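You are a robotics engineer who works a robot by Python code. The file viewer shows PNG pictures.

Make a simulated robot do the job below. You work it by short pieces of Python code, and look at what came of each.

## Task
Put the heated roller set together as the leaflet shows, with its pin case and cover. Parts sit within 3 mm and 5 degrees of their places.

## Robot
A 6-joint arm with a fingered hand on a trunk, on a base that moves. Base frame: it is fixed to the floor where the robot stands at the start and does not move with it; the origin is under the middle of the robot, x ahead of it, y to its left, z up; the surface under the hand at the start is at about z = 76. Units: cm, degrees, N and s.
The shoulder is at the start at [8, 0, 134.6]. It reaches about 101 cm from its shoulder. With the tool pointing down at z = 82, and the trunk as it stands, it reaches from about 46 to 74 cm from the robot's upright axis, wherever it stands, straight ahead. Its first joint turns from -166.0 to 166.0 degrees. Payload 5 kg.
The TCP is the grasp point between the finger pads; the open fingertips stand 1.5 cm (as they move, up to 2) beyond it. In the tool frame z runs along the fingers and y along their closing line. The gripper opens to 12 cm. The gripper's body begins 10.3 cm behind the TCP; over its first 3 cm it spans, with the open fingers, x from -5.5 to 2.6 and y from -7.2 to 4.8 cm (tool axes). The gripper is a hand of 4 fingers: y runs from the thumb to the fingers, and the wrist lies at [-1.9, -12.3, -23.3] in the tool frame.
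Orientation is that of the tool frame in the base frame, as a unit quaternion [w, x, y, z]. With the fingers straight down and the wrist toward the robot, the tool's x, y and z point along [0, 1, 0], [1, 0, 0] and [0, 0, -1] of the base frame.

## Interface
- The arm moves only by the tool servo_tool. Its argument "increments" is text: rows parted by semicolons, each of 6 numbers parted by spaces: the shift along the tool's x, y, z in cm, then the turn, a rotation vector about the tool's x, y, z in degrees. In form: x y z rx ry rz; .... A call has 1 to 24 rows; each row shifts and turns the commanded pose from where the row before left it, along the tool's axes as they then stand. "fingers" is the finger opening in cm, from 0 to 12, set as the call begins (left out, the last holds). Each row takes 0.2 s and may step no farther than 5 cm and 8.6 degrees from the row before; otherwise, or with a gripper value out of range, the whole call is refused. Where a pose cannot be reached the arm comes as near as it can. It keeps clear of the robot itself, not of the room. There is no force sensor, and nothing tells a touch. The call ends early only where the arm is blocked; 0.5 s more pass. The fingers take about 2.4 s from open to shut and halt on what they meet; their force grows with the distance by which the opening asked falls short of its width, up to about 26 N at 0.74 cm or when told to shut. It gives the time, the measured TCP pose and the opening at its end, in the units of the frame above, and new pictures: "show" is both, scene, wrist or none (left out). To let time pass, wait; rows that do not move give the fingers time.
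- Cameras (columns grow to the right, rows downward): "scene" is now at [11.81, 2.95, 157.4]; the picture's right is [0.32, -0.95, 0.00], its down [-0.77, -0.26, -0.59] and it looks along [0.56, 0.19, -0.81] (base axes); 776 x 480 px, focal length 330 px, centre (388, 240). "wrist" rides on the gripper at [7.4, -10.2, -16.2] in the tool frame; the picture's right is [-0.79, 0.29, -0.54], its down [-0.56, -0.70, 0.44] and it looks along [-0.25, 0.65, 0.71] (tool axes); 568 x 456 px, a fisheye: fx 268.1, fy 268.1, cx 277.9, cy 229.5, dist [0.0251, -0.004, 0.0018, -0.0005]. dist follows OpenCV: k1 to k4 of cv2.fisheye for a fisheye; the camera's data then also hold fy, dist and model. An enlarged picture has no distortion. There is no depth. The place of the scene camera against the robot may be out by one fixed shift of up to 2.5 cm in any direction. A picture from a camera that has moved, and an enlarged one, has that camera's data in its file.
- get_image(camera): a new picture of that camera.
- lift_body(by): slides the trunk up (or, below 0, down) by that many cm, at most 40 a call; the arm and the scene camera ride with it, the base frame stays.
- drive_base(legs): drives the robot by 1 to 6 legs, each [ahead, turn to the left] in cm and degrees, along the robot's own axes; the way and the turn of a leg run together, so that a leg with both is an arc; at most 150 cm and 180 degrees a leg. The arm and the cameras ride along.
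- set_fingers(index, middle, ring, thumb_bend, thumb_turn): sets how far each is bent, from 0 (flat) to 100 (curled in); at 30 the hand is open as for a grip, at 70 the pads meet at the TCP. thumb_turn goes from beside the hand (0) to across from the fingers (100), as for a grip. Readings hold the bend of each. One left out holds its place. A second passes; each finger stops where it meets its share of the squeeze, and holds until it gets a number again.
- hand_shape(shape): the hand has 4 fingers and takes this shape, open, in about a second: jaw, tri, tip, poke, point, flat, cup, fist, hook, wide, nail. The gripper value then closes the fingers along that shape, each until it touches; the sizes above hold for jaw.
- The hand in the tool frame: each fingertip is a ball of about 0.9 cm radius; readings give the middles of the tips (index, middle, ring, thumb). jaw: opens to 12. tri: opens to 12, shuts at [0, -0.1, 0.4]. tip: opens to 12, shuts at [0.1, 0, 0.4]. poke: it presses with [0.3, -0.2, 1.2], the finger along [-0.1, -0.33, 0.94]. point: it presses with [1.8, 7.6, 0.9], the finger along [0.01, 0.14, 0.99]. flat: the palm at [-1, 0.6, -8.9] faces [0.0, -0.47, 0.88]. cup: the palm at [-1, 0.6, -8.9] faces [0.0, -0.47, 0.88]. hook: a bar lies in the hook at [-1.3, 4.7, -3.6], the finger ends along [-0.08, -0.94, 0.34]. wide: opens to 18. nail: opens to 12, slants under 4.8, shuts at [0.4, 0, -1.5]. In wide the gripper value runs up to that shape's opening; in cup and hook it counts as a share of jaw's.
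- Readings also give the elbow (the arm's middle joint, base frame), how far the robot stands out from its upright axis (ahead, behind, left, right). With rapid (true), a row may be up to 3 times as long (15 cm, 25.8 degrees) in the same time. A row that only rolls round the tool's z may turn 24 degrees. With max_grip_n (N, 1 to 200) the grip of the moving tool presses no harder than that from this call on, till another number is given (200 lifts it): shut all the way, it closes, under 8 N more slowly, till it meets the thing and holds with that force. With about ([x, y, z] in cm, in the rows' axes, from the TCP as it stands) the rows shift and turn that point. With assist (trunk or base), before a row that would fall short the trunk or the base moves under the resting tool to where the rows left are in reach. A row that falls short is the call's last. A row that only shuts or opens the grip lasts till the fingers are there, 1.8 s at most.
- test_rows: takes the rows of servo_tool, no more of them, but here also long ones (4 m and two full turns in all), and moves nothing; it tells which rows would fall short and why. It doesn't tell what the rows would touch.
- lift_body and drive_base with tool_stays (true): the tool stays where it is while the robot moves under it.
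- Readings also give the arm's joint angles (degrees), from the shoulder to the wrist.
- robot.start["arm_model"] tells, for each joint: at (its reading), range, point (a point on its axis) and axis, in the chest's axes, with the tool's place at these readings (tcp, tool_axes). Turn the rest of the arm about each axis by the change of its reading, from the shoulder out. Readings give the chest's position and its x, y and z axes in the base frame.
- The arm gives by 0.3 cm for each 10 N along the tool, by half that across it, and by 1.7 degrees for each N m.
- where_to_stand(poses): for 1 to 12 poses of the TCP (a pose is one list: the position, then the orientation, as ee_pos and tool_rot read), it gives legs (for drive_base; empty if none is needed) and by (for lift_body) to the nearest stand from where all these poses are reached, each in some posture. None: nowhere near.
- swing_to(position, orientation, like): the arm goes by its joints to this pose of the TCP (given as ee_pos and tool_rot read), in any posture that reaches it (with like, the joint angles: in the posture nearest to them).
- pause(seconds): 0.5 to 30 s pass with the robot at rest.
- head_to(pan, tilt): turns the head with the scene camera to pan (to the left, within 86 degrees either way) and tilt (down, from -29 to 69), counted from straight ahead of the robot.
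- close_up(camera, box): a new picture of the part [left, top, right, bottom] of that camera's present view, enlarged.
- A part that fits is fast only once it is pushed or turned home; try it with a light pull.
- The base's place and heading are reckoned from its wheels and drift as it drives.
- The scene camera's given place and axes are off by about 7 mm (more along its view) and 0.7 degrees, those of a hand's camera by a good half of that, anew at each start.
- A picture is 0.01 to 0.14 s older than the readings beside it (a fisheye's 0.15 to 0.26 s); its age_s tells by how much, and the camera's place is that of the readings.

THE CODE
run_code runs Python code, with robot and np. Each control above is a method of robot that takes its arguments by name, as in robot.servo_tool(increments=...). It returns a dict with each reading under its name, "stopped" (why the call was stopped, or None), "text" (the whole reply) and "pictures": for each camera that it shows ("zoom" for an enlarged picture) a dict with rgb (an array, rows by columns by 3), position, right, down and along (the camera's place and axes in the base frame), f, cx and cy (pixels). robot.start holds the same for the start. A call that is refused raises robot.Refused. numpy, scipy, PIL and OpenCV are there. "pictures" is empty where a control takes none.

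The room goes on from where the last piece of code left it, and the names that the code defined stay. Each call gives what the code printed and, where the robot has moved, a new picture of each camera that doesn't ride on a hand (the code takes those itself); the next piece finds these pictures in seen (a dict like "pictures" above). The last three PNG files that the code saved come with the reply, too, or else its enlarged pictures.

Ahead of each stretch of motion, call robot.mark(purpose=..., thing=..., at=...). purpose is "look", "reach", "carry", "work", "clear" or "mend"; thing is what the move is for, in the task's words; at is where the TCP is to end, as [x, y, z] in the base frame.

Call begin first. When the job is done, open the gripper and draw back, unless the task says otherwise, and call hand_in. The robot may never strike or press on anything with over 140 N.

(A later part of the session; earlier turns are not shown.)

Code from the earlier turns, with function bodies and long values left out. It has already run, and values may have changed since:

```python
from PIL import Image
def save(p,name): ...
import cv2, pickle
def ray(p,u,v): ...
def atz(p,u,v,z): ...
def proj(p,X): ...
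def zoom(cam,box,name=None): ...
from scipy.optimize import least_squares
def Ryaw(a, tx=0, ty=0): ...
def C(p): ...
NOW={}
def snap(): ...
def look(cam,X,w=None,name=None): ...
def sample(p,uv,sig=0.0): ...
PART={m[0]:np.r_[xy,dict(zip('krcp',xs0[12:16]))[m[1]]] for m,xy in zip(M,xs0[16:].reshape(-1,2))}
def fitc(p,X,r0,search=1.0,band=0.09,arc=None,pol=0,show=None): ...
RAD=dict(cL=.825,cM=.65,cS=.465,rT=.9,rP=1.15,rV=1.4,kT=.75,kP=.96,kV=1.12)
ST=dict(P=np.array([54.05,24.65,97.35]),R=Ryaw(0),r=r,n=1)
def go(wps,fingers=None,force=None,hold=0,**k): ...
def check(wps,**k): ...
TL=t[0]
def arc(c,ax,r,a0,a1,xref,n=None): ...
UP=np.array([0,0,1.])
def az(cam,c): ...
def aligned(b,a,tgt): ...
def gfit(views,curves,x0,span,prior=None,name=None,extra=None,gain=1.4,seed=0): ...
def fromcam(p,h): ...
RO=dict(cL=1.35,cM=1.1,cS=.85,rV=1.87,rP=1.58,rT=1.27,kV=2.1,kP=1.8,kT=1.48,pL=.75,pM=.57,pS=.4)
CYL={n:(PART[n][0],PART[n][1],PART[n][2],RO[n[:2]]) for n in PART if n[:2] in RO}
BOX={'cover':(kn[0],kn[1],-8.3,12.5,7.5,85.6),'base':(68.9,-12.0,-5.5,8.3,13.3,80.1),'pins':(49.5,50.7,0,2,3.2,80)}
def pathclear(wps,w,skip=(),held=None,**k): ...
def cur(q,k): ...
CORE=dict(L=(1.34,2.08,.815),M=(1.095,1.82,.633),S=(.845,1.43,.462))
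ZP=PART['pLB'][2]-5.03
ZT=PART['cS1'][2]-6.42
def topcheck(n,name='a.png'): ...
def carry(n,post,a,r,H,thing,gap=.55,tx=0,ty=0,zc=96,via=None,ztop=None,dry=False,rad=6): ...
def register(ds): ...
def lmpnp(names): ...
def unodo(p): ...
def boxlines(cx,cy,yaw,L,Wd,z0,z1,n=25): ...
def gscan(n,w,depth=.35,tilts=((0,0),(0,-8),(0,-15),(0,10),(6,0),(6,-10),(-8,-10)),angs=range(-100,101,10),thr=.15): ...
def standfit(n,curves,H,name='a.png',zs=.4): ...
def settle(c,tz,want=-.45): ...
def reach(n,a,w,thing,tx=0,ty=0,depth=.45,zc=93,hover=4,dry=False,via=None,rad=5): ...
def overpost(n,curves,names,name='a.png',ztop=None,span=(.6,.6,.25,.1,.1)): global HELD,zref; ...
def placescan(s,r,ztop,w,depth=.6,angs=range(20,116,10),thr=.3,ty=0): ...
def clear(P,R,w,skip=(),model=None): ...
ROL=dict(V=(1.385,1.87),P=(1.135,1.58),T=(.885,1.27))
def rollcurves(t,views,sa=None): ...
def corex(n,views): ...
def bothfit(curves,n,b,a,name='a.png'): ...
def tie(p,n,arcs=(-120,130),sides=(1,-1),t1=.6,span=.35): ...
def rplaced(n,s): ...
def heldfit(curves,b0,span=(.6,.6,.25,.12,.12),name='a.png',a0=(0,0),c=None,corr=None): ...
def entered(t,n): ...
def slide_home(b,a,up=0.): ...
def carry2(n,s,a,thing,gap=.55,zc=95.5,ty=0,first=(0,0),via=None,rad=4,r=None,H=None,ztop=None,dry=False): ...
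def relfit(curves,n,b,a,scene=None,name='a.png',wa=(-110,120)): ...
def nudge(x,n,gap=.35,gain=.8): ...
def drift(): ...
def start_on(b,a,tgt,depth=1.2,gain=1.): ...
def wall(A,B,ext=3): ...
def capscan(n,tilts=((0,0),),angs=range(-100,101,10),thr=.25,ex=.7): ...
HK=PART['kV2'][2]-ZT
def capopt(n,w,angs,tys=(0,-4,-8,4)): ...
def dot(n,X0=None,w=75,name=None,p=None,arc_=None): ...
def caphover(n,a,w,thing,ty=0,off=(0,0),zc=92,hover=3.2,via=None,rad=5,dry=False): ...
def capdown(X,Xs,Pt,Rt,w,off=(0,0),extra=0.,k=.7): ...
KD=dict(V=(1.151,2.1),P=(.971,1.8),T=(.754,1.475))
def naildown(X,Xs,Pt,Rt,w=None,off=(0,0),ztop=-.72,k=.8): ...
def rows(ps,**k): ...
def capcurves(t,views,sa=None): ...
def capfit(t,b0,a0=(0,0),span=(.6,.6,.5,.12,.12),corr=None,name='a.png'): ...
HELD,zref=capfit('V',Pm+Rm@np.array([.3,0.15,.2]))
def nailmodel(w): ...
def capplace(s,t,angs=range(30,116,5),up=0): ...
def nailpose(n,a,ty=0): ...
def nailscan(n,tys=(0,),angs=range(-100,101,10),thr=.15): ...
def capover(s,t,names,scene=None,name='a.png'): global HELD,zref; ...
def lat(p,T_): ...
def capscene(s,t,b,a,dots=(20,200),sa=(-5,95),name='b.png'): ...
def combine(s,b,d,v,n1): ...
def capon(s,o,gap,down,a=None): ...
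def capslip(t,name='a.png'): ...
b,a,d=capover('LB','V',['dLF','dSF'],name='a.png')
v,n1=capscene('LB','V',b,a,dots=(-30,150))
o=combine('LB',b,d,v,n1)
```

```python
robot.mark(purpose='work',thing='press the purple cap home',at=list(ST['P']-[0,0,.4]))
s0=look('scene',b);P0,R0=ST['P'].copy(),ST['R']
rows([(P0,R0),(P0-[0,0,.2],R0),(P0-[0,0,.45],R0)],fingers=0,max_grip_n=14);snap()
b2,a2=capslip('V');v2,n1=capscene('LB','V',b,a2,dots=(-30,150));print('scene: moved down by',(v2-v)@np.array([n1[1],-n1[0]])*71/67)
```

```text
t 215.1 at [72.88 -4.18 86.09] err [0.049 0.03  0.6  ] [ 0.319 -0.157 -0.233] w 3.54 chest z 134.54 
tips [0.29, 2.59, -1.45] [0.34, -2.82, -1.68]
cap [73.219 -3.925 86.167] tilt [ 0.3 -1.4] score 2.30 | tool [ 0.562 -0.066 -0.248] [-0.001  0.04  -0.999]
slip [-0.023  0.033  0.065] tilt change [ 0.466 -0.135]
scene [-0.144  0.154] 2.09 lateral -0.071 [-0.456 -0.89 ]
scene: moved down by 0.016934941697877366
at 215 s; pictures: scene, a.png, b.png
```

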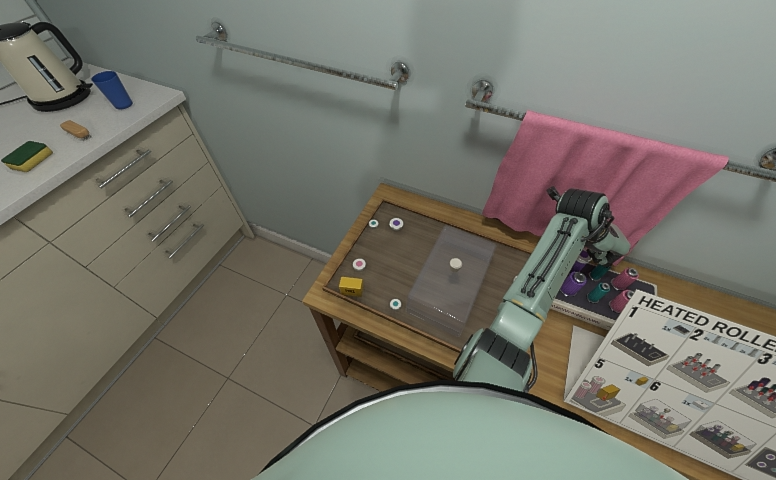

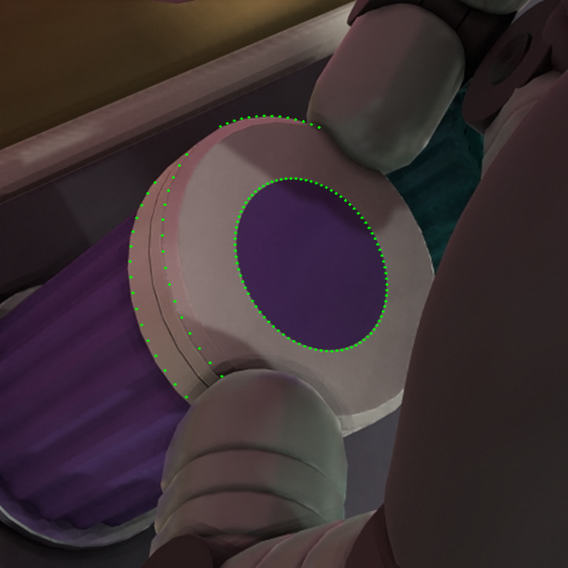

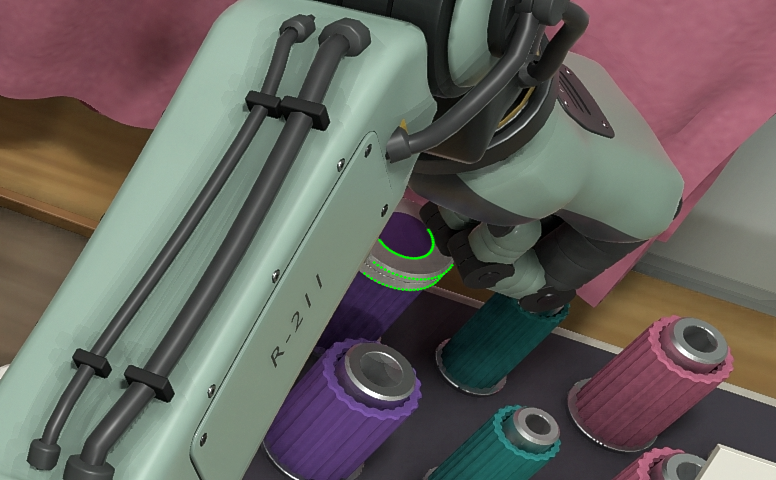

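```python
print(ST['r']['fingertips'])
robot.mark(purpose='clear',thing='the purple cap on its roller',at=list(ST['P']+[0,0,5]))
P0=ST['P'].copy();rows([(P0+[0,0,.55],R0)]*4,fingers=4.8);snap();print(ST['r']['fingertips'])
b3,a3=capslip('V');v3,n1=capscene('LB','V',b,UP,dots=(-30,150));print('scene: moved down by',(v3-v)@np.array([n1[1],-n1[0]])*71/67)
```

```text
[[0.29, 2.59, -1.45], [-1.11, -0.34, -6.98], [-3.32, -0.52, -7.69], [0.34, -2.82, -1.68]]
t 216.4 at [72.91 -4.22 85.85] err [ 0.079 -0.01  -0.19 ] [ 0.347  0.205 -0.236] w 4.79 chest z 134.57 
tips [0.17, 3.38, -1.45] [0.16, -3.53, -1.68]
[[0.17, 3.38, -1.45], [-1.15, -0.41, -6.16], [-3.26, -0.91, -6.95], [0.16, -3.53, -1.68]]
cap [73.27  -3.905 86.295] tilt [ 0.6 -1.2] score 2.24 | tool [ 0.529 -0.014 -0.39 ] [-0.001  0.038 -0.999]
slip [-0.028 -0.026  0.207] tilt change [0.435 0.018]
scene [-0.124  0.119] 1.87 lateral -0.049 [-0.457 -0.89 ]
scene: moved down by -0.018872513750084235
at 216 s; pictures: scene, a.png, b.png
```

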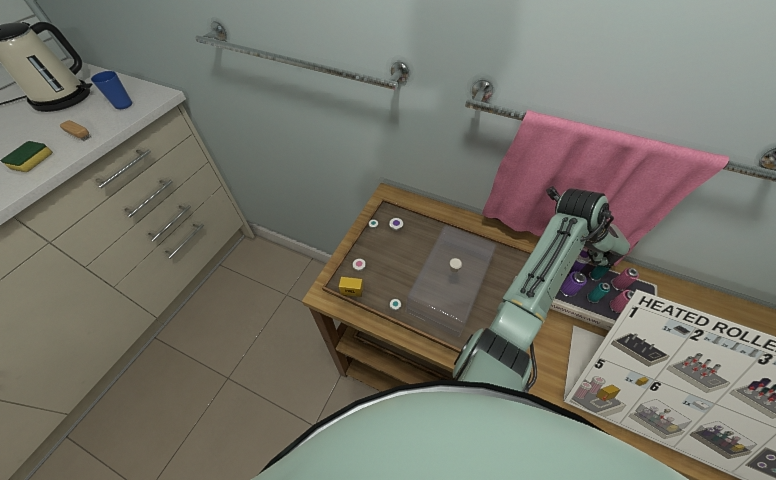

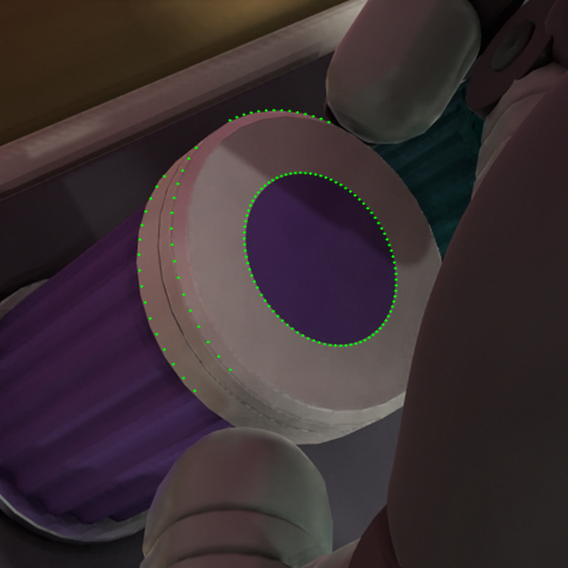

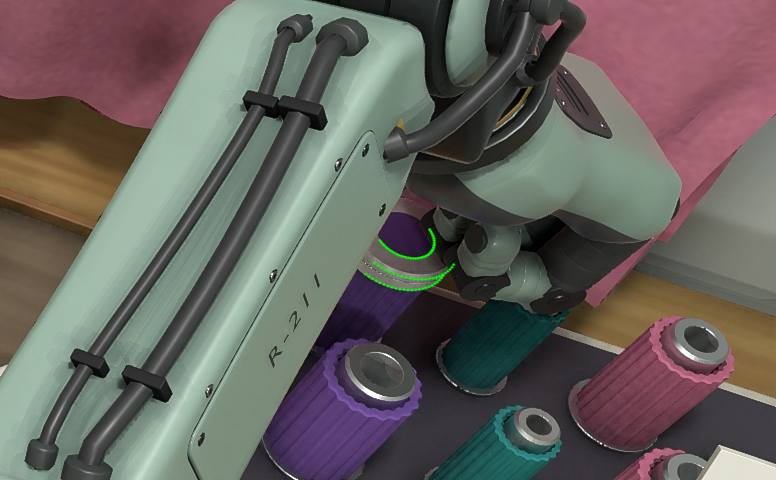

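```python
def kplaced(n,s):
    del CYL[n];CYL['k'+s]=(*PART['d'+s][:2],87.15,RO[n[:2]])
kplaced('kV2','LB')
def nailhover(n,a,thing,ty=0,off=(0,0),zc=91.5,hover=3.2,via=None,rad=5,dry=False,w=None):
    P,R=nailpose(n,a,ty);P=P+R@np.r_[off,0]*np.array([1,1,0]);P0=ST['P'].copy();w0=ST['r']['gripper_width']
    wp=[(np.r_[P0[:2],zc],ST['R'])]+(via or [])+[(np.r_[P[:2],max(zc-2,P[2]+hover+4)],R),(P+[0,0,hover],R)]
    print('at grasp',clear(P,R,w or w0,(n,)));check(wp,rad=rad);pathclear(wp,w0,(n,),rad=rad)
    if dry:return
    robot.mark(purpose='reach',thing=thing,at=list(P));go(wp,rad=rad);snap();return P,R
P,R=nailhover('kV1',10,'the second purple cap',via=[([71,16,91],Ryaw(40))],zc=91)
X,Xs,Pt,Rt=dot('kV1',w=110,name='c.png');z=look('scene',[69.5,-10,84],name='a.png');Sseat=z
L5=zoom('scene',[555,365,645,425],'b.png');L5['cam']='scene'
```

```text
at grasp (np.float64(3.098753122625626), 'rimB')
rows 17 ik err 0.00 leaflet 19.0 maxstep 5 [-23.  28.   0.  73. -20. -70.  35.]
path clear [('1.0', 'kLB')] min 1.0
t 220.4 at [75.15 44.87 79.84] err [ 0.209 -0.087  0.316] [ 0.161 -0.014  0.022] w 4.84 chest z 134.57 
dot on plane [-0.113  0.017  0.   ] by size [ 0.004 -0.093 -0.25 ] e 0.004 | tool [ 0.253 -0.167  2.643] hand [ 0.236 -0.057  0.262]
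at 220 s; pictures: scene, c.png, a.png, b.png
```

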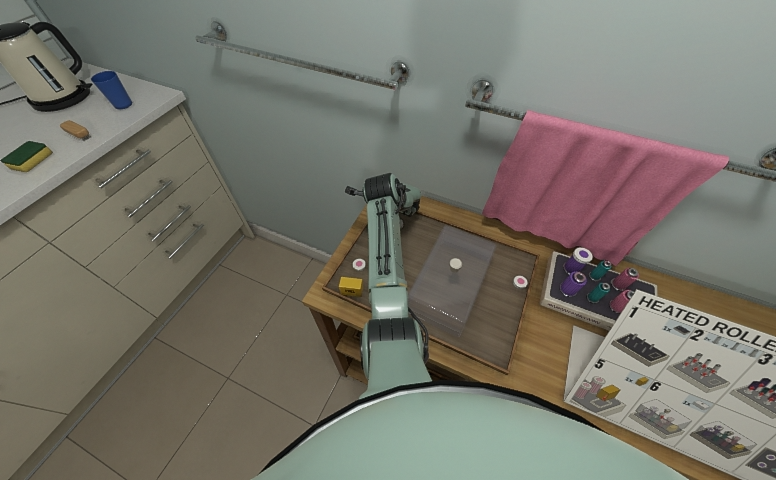

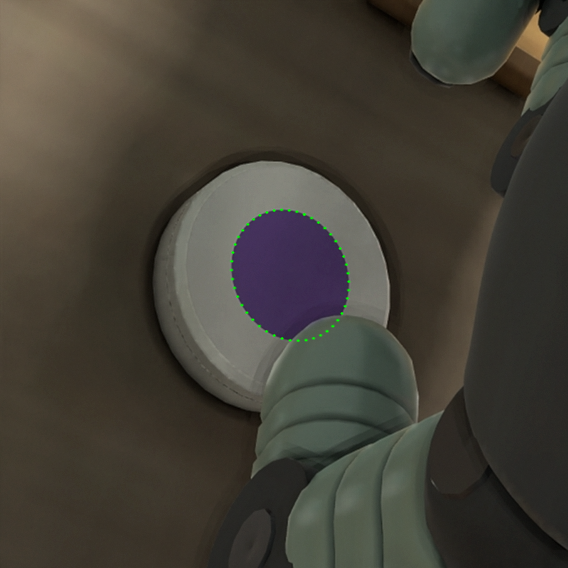

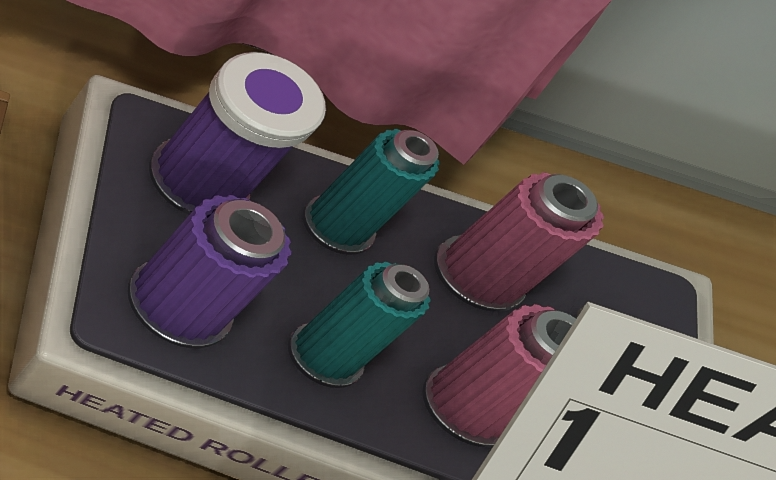

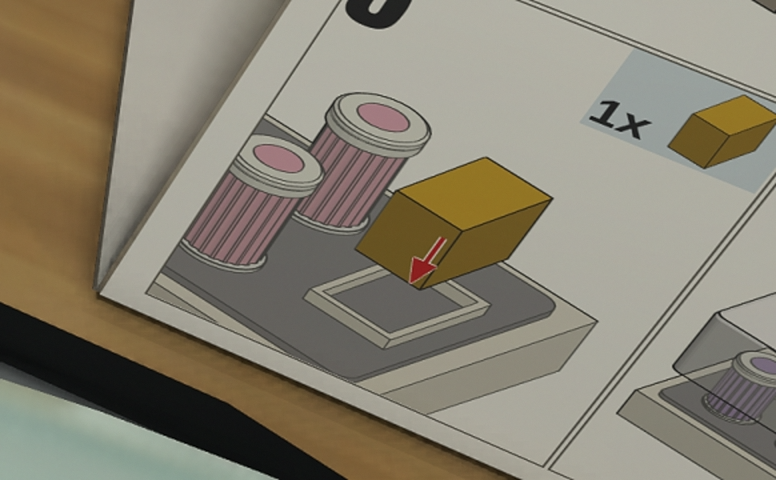

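```python
p=C(L5);BLf=atz(p,97,293,76.1);ed=np.array([-np.sin(np.radians(5.5)),-np.cos(np.radians(5.5)),0]);upl=TL-BLf;print(BLf,upl@ed);upl-=ed*(upl@ed);print(np.linalg.norm(upl),np.degrees(np.arcsin(upl[2]/np.linalg.norm(upl))));upl/=np.linalg.norm(upl)
def rect(p,u0,u1,v0,v1,s=100):
    U,V=np.meshgrid(np.arange(u0,u1,1/s),np.arange(v1,v0,-1/s));X_=BLf+U[...,None]*ed+V[...,None]*upl
    return sample(p,proj(p,X_.reshape(-1,3)).reshape(*U.shape,2)).astype(np.uint8)
im=rect(p,0,12,0,11,90);Image.fromarray(im).save('a.png')
X,rr,e,_=fitc(C(Sseat),np.r_[PART['dLB'][:2],87.1],1.151,.6,pol=1);o_,d_=ray(C(Sseat),*proj(C(Sseat),X));t=((PART['dLB']-o_)[:2]@d_[:2])/(d_[:2]@d_[:2]);print('seated cap top',o_+t*d_,PART['dLB'])
```

```text
[40.276 -4.966 76.1  ] 1.6836839204949778
29.163188220260242 53.1484906129907
seated cap top [73.368 -4.181 87.042] [73.341 -4.233 86.466]
at 220 s; pictures: a.png
```

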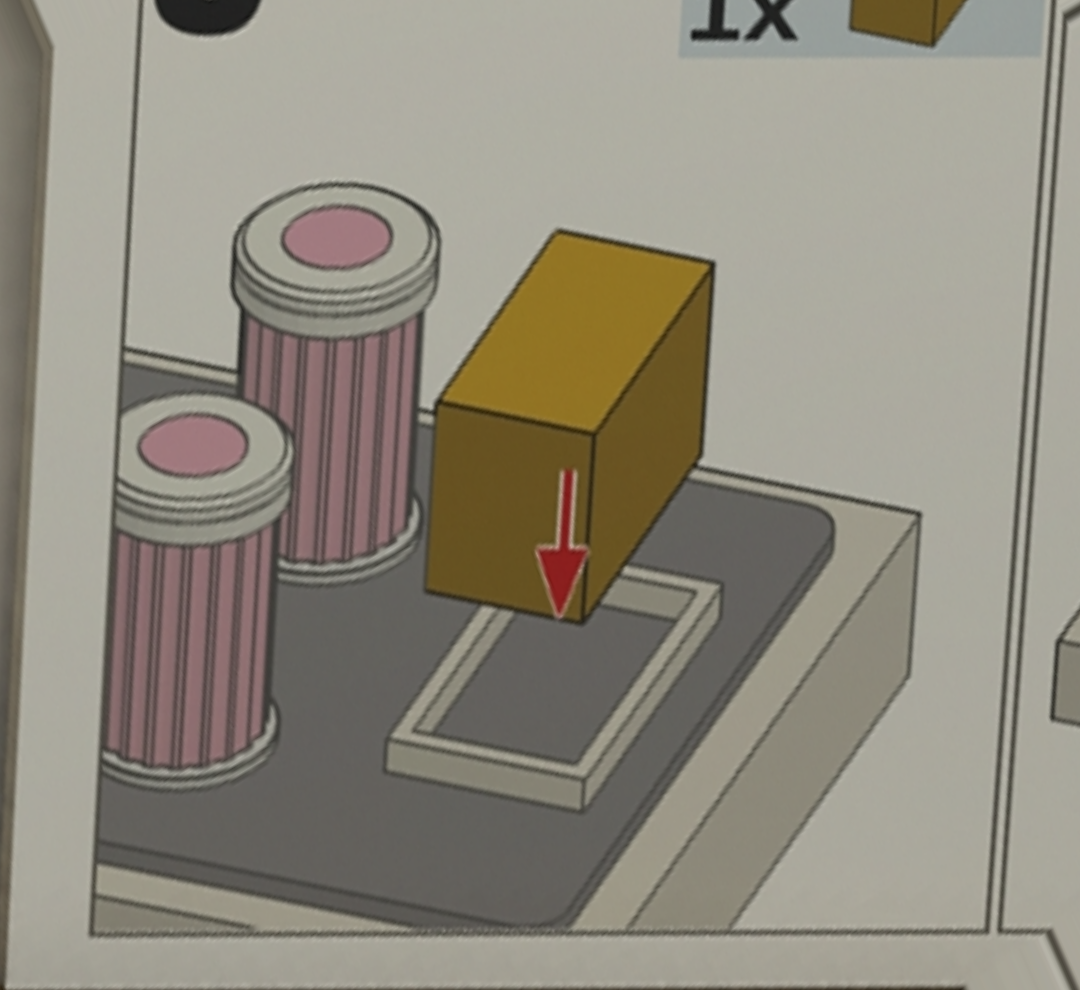

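```python
Sp=look('scene',[50,49.5,78],w=60,name='a.png');Sp6=look('scene',[50,49.5,78],w=130)
print({k:v for k,v in Sp.items() if k!='rgb'});save(NOW['wrist'],'b.png')
Image.fromarray(cv2.resize(im[380:820,80:330],None,fx=2.3,fy=2.3,interpolation=cv2.INTER_CUBIC)).save('c.png')
```

```text
{'position': array([ 14.25,  26.02, 157.4 ]), 'right': array([ 0.318, -0.948,  0.   ]), 'down': array([-0.766, -0.257, -0.59 ]), 'along': array([ 0.559,  0.187, -0.808]), 'f': 4264.8, 'cx': 866.5, 'cy': -361.4, 'age_s': 0.036, 'cam': 'scene'}
at 220 s; pictures: a.png, b.png, c.png
```

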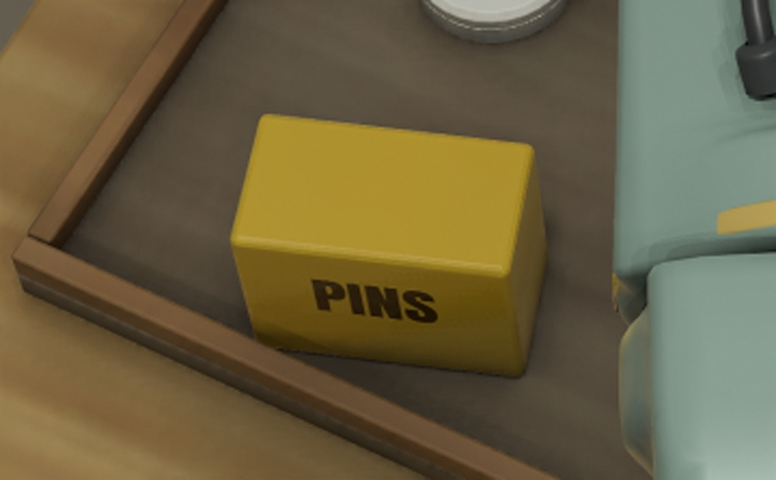

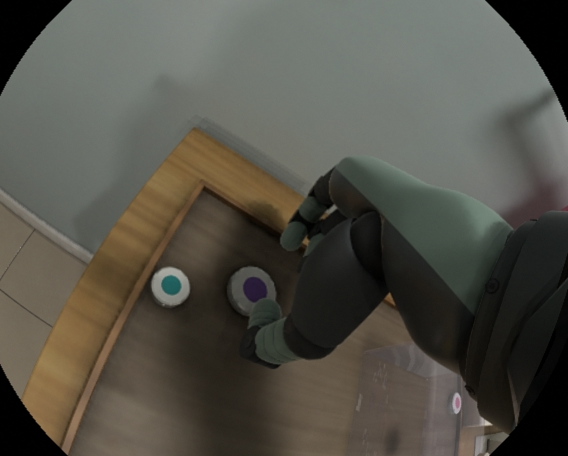

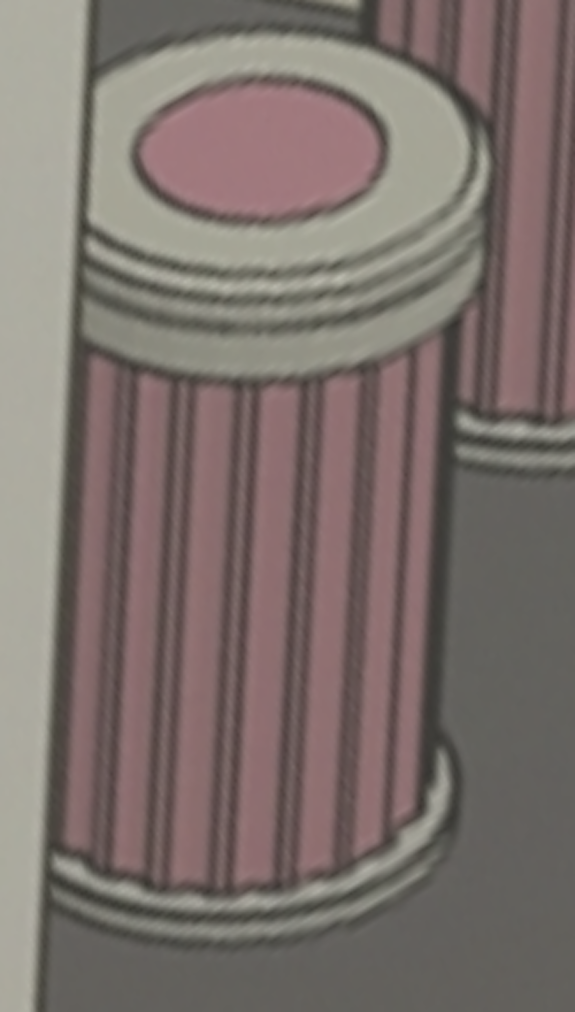

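```python
p=C(Sp)
def bx(q):
    cx,cy,yaw,hl,hw,H=q;c,s_=np.cos(np.radians(yaw)),np.sin(np.radians(yaw))
    return lambda a,b,t:np.array([cx+c*a*hw-s_*b*hl,cy+s_*a*hw+c*b*hl,ZT+t*H])
pts=[((1,1,1),(261,112)),((1,-1,1),(535,143)),((-1,-1,1),(509,278)),((-1,1,1),(229,243)),((-1,-1,0),(525,379)),((1,-1,0),(548,246)),((-1,1,0),(255,346))]
s=least_squares(lambda q:np.concatenate([proj(p,bx(q)(*k))-uv for k,uv in pts]),[50,49.5,12,2.8,1.5,4]);print(s.x,s.fun.round(1));PIN=s.x.copy()
# drawing: case height 190 px
k=190/PIN[5];print('px/cm',k,'cap top over plate in drawing',285/k,'cap',42.7/k,'frame',32/k,'base body',163/k,'| real cap top over plate',87.04-ZP)
```

```text
[49.785 49.244 11.874  2.792  1.508  4.372] [ 0.2 -0.3  0.5 -0.1 -0.6 -0.9 -0.5  1.5 -1.2 -1.1  1.5  1.   0.2  0.1]
px/cm 43.455874608268076 cap top over plate in drawing 6.558376803346511 cap 0.982605928080337 frame 0.7363791498494329 base body 3.7509312945455484 | real cap top over plate 6.994022317096054
at 220 s; pictures: none, as the robot has not moved
```

```python
import os,glob
fs=sorted(glob.glob('*'));print(len(fs),fs[:30])
```

```text
6 ['a.png', 'b.png', 'c.png', 'now.json', 'pics', 'printed.txt']
at 220 s; pictures: none, as the robot has not moved
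```

```python
import os,glob,inspect
fs=sorted(glob.glob('/workdir/runs/start0/pics/*'),key=os.path.getmtime)
print(len(fs)); print([os.path.basename(f) for f in fs[:25]])
print(os.getcwd()); print(sorted(glob.glob('*.png'))[:200])
```

```text
1344
['106_zoom.png', '001_scene.png', '122_zoom.png', '366_zoom.png', '624_zoom.json', '308_scene.json', '272_zoom.png', '404_zoom.png', '482_zoom.json', '257_scene.png', '374_scene.json', '252_zoom.png', '176_zoom.json', '477_zoom.json', '090_zoom.json', '050_zoom.json', '336_scene.png', '511_scene.json', '696_zoom.json', '297_scene.json', '351_scene.json', '316_zoom.json', '245_scene.png', '411_zoom.json', '557_scene.json']
/workdir/runs/start0
['a.png', 'b.png', 'c.png']
at 220 s; pictures: none, as the robot has not moved
```

```python
from PIL import Image, ImageDraw
fs=sorted(glob.glob('/workdir/runs/start0/pics/*.png'))
print([os.path.basename(f) for f in fs[:40]])
ims=[Image.open(f).convert('RGB') for f in fs[:24]]
S=Image.new('RGB',(6*320,4*240))
for i,im in enumerate(ims):
    t=im.copy();t.thumbnail((320,240));S.paste(t,((i%6)*320,(i//6)*240));ImageDraw.Draw(S).text(((i%6)*320+3,(i//6)*240+3),os.path.basename(fs[i]),fill=(255,0,0))
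S.save('a.png')
```

```text
['000_scene.png', '000_wrist.png', '001_scene.png', '002_zoom.png', '003_zoom.png', '004_wrist.png', '005_zoom.png', '006_zoom.png', '007_zoom.png', '008_zoom.png', '009_zoom.png', '010_zoom.png', '011_wrist.png', '012_zoom.png', '013_zoom.png', '014_zoom.png', '015_zoom.png', '016_zoom.png', '017_zoom.png', '018_zoom.png', '019_zoom.png', '020_scene.png', '021_scene.png', '022_wrist.png', '023_zoom.png', '024_zoom.png', '025_zoom.png', '026_scene.png', '027_wrist.png', '028_zoom.png', '029_zoom.png', '030_zoom.png', '031_zoom.png', '032_zoom.png', '033_zoom.png', '034_zoom.png', '035_zoom.png', '036_zoom.png', '037_zoom.png', '038_zoom.png']
at 220 s; pictures: a.png
```

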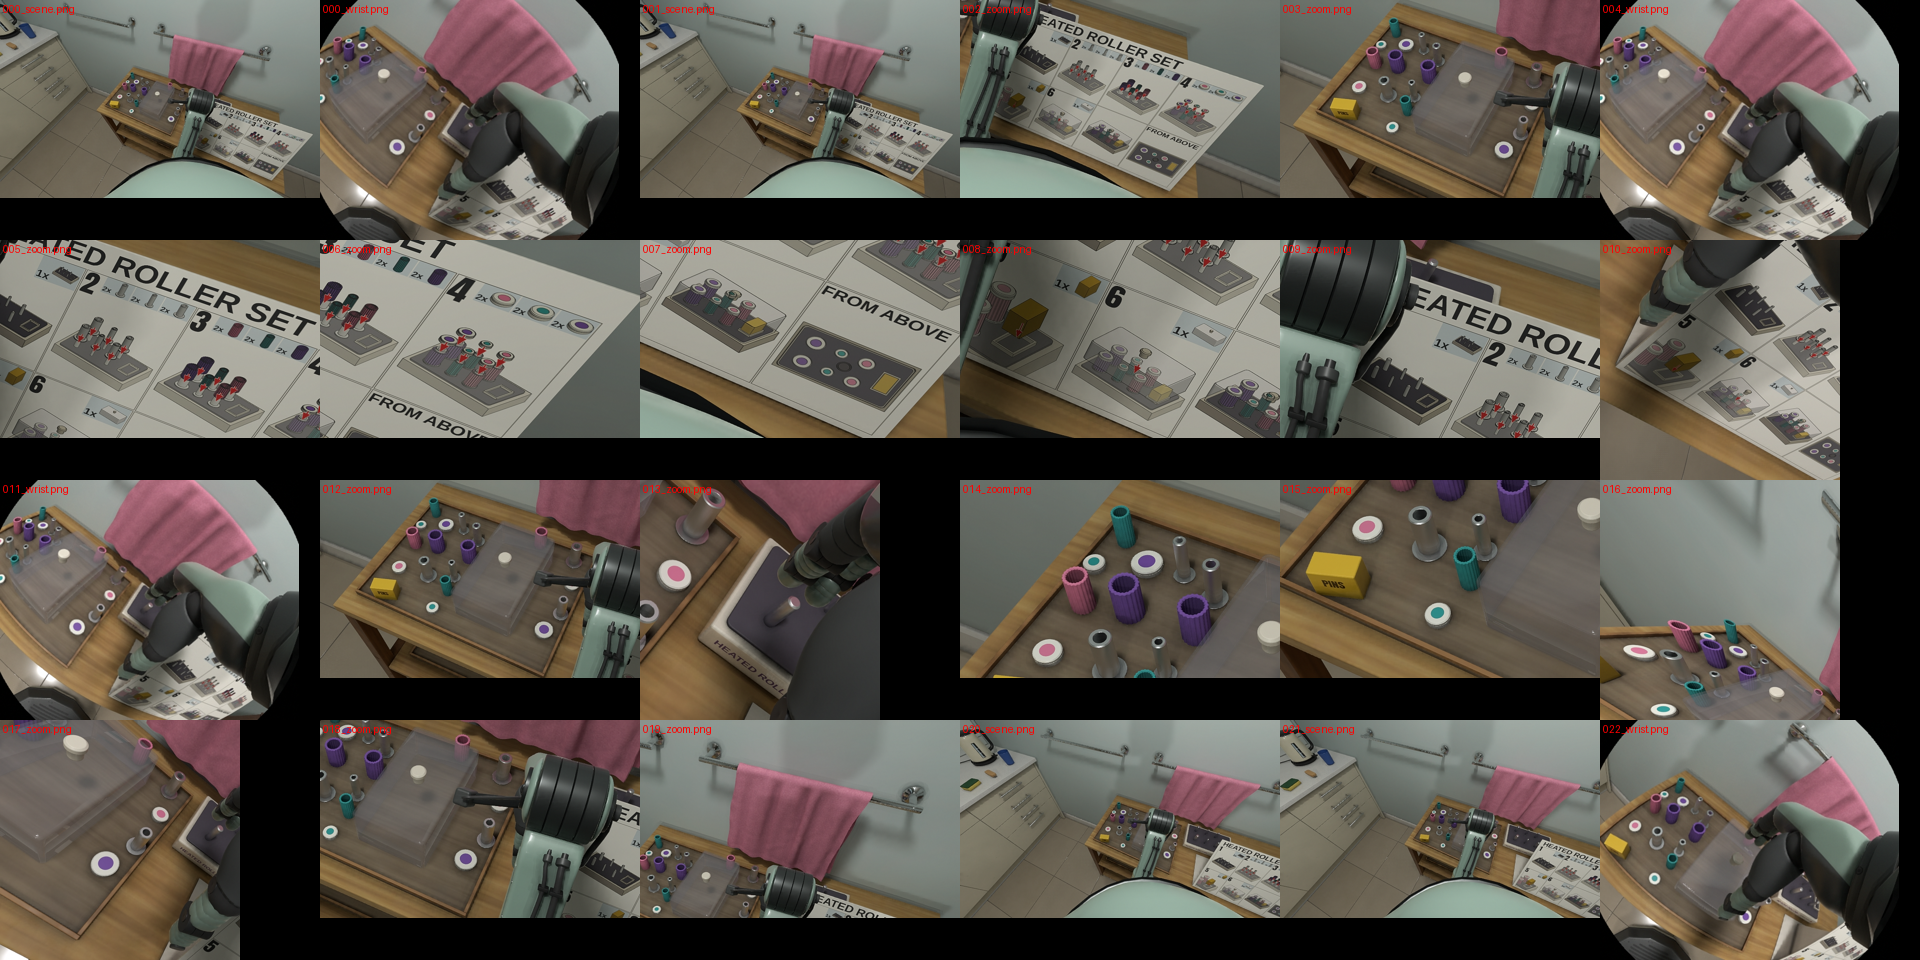

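View /workdir/runs/start0/pics/006_zoom.png

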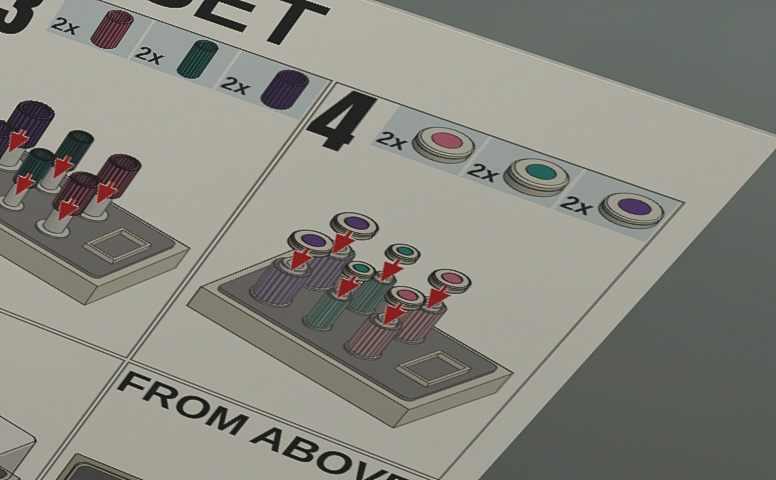

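```python
snap()
Image.fromarray(NOW['scene']['rgb']).resize((1552,960),Image.LANCZOS).save('a.png')
z=look('scene',np.array([69,-9,84]),w=90);Image.fromarray(z['rgb']).save('b.png')
Image.fromarray(NOW['wrist']['rgb']).resize((1136,912),Image.LANCZOS).save('c.png')
print(CYL); print(BOX); print(KD,RAD,RO,ROL,CORE)
```

```text
{'kT1': (np.float64(72.8552205978945), np.float64(51.86671863444055), np.float64(77.35088013784735), 1.48), 'kV1': (np.float64(75.14084233996016), np.float64(45.27756502558746), np.float64(77.35088013784735), 2.1), 'cS1': (np.float64(72.78409503545775), np.float64(-9.989111579186524), np.float64(86.46597768290395), 0.85), 'cM1': (np.float64(65.49448141687306), np.float64(-14.98628336668077), np.float64(86.46597768290395), 1.1), 'cL1': (np.float64(66.51362025443852), np.float64(-3.5782042702970376), np.float64(86.46597768290395), 1.35), 'cS2': (np.float64(65.99372201130447), np.float64(-9.377841126011479), np.float64(86.46597768290395), 0.85), 'kP1': (np.float64(57.84814223339471), np.float64(50.464299940524896), np.float64(77.35088013784735), 1.8), 'kT2': (np.float64(49.66534043900384), np.float64(37.02592400440531), np.float64(77.35088013784735), 1.48), 'cL2': (np.float64(73.33789157400524), np.float64(-4.2205717497389), 86.45, 1.35), 'cM2': (np.float64(72.3129654989007), np.float64(-15.645946119163293), 86.45, 1.1), 'kP2': (np.float64(66.97195221002714), np.float64(7.353066521097696), np.float64(77.35088013784735), 1.8), 'knob': (60.13, 25.3, 87.3, 1.7), 'rMB': (np.float64(72.30816259178279), np.float64(-15.57974557639838), np.float64(85.64597768290395), 1.58), 'rLF': (np.float64(66.61362025443852), np.float64(-3.5782042702970376), np.float64(85.64597768290395), 1.87), 'rLB': (np.float64(73.34107144213674), np.float64(-4.233493777989097), np.float64(85.64597768290395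), 1.87), 'rSF': (np.float64(65.99372201130447), np.float64(-9.377841126011479), np.float64(85.64597768290395), 1.27), 'rSB': (np.float64(72.90409503545776), np.float64(-10.019111579186523), np.float64(85.64597768290395), 1.27), 'rMF': (np.float64(65.49448141687306), np.float64(-14.98628336668077), np.float64(85.64597768290395), 1.58), 'kLB': (np.float64(73.34107144213674), np.float64(-4.233493777989097), 87.15, 2.1)}
{'cover': (60.13, 25.3, -8.3, 12.3, 7.3, 84.6), 'base': (68.9, -12.0, -5.5, 8.3, 13.3, 80.1), 'pins': (np.float64(50.2173659423897), np.float64(49.41793030715222), np.float64(13.745391001677238), 1.7, 2.9, 80.2), 'rimR': (np.float64(59.69774844082842), np.float64(5.6415350837619185), np.float64(-6.496806420322373), np.float64(17.30890338127034), 0.35, 77.4), 'rimL': (np.float64(64.50750251026366), np.float64(54.673802851629986), np.float64(-6.589246963308327), np.float64(17.887018631839712), 0.35, 77.4), 'rimF': (np.float64(45.11601706794896), np.float64(32.10580016830002), np.float64(83.90669801472337), np.float64(24.645035751413584), 0.35, 77.4), 'rimB': (np.float64(78.50868386467468), np.float64(16.916361579589324), np.float64(83.04972618352171), np.float64(23.331255523724103), 0.35, 77.4)}
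{'V': (1.151, 2.1), 'P': (0.971, 1.8), 'T': (0.754, 1.475)} {'cL': 0.815, 'cM': 0.633, 'cS': 0.462, 'rT': 0.885, 'rP': 1.135, 'rV': 1.385, 'kT': 0.754, 'kP': 0.971, 'kV': 1.151, 'pL': 0.57, 'pM': 0.38, 'pS': 0.21, 'dM': 0.633, 'dL': 0.815, 'dS': 0.466} {'cL': 1.35, 'cM': 1.1, 'cS': 0.85, 'rV': 1.87, 'rP': 1.58, 'rT': 1.27, 'kV': 2.1, 'kP': 1.8, 'kT': 1.48, 'pL': 0.75, 'pM': 0.57, 'pS': 0.4} {'V': (1.385, 1.87), 'P': (1.135, 1.58), 'T': (0.885, 1.27)} {'L': (1.34, 2.08, 0.815), 'M': (1.095, 1.82, 0.633), 'S': (0.843, 1.445, 0.466)}
at 220 s; pictures: a.png, b.png, c.png
```

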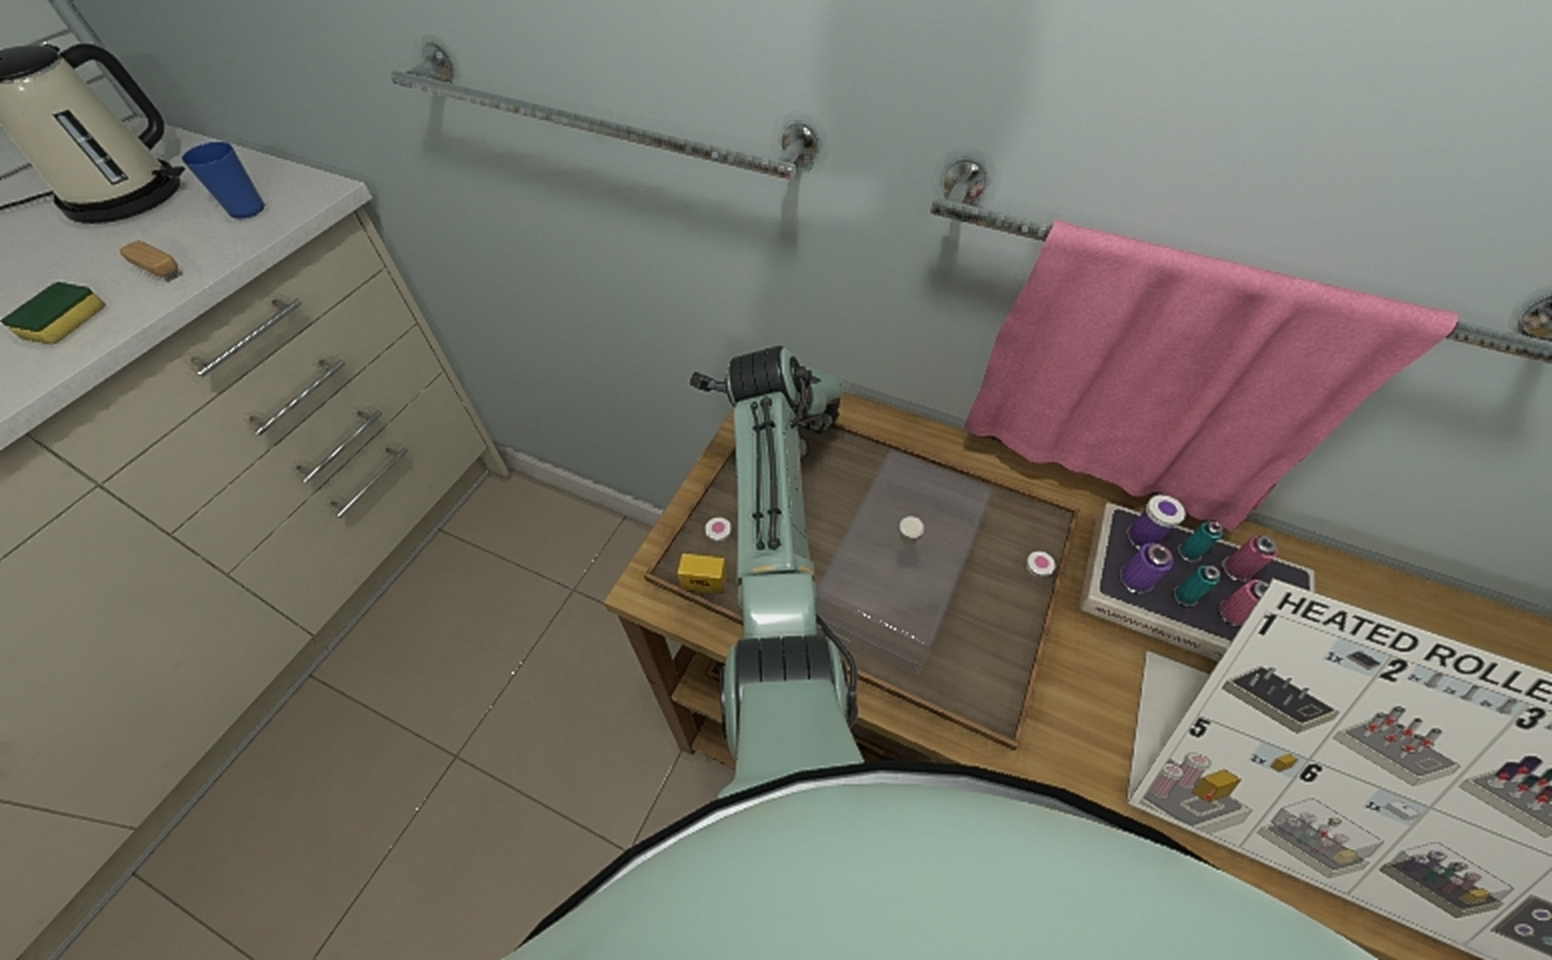

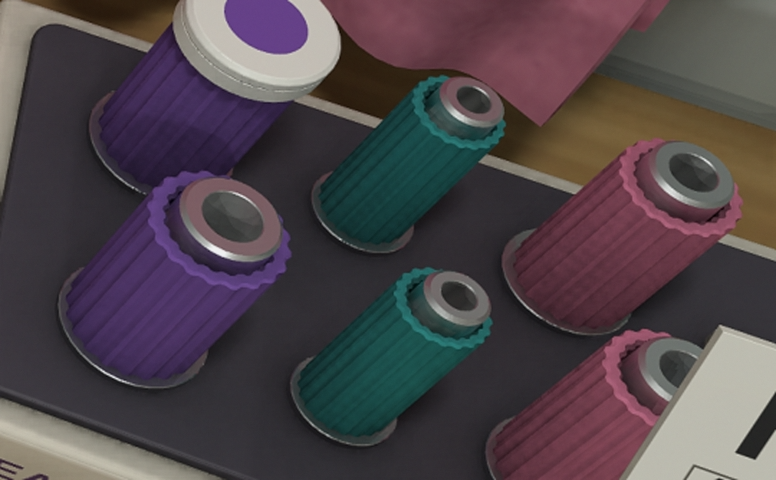

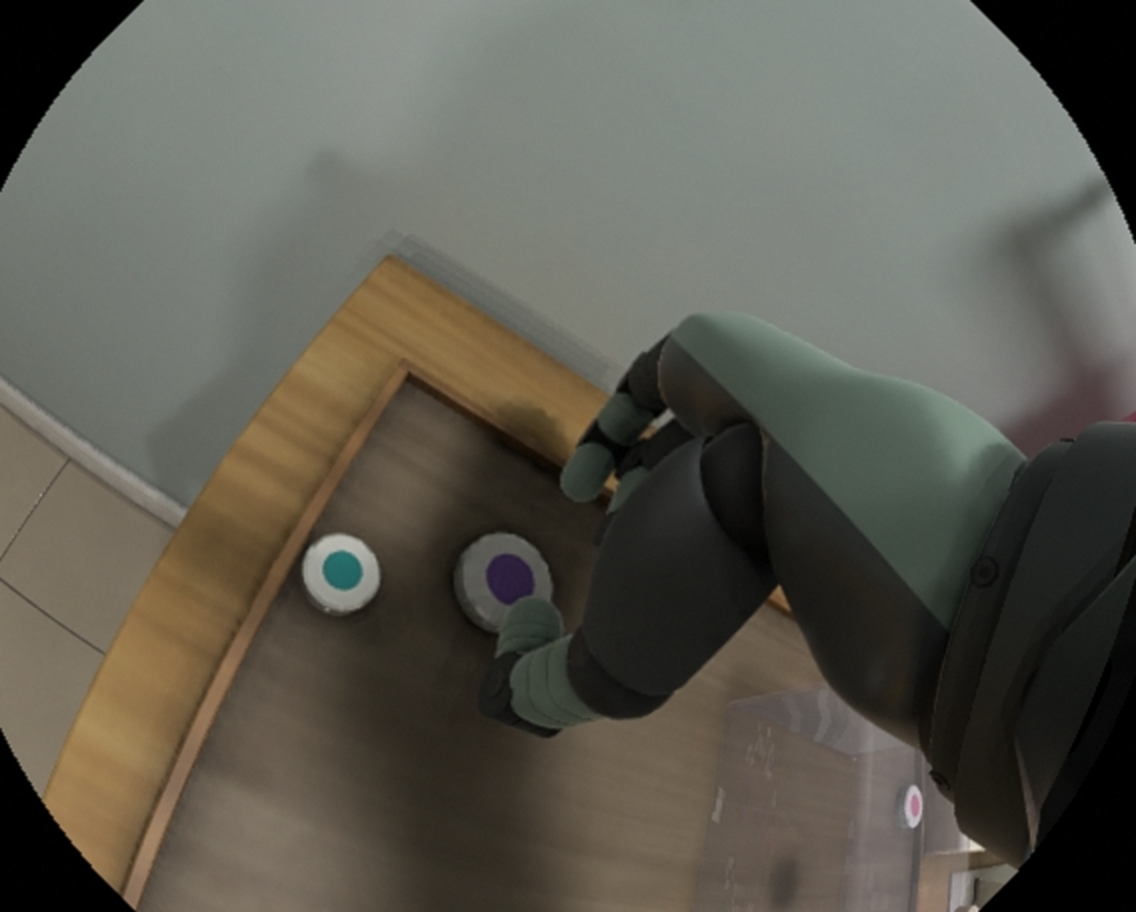

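```python
z=zoom('scene',[570,362,640,405]);Image.fromarray(z['rgb']).resize((1552,960),Image.BICUBIC).save('a.png')
im=Image.open('/workdir/runs/start0/pics/006_zoom.png').crop((230,195,490,375)).resize((1560,1080),Image.BICUBIC);im.save('b.png')
z=look('scene',np.array([73.3,-4.2,84.5]),w=45);Image.fromarray(z['rgb']).resize((1552,960),Image.BICUBIC).save('c.png')
```

```text
at 220 s; pictures: a.png, b.png, c.png
```

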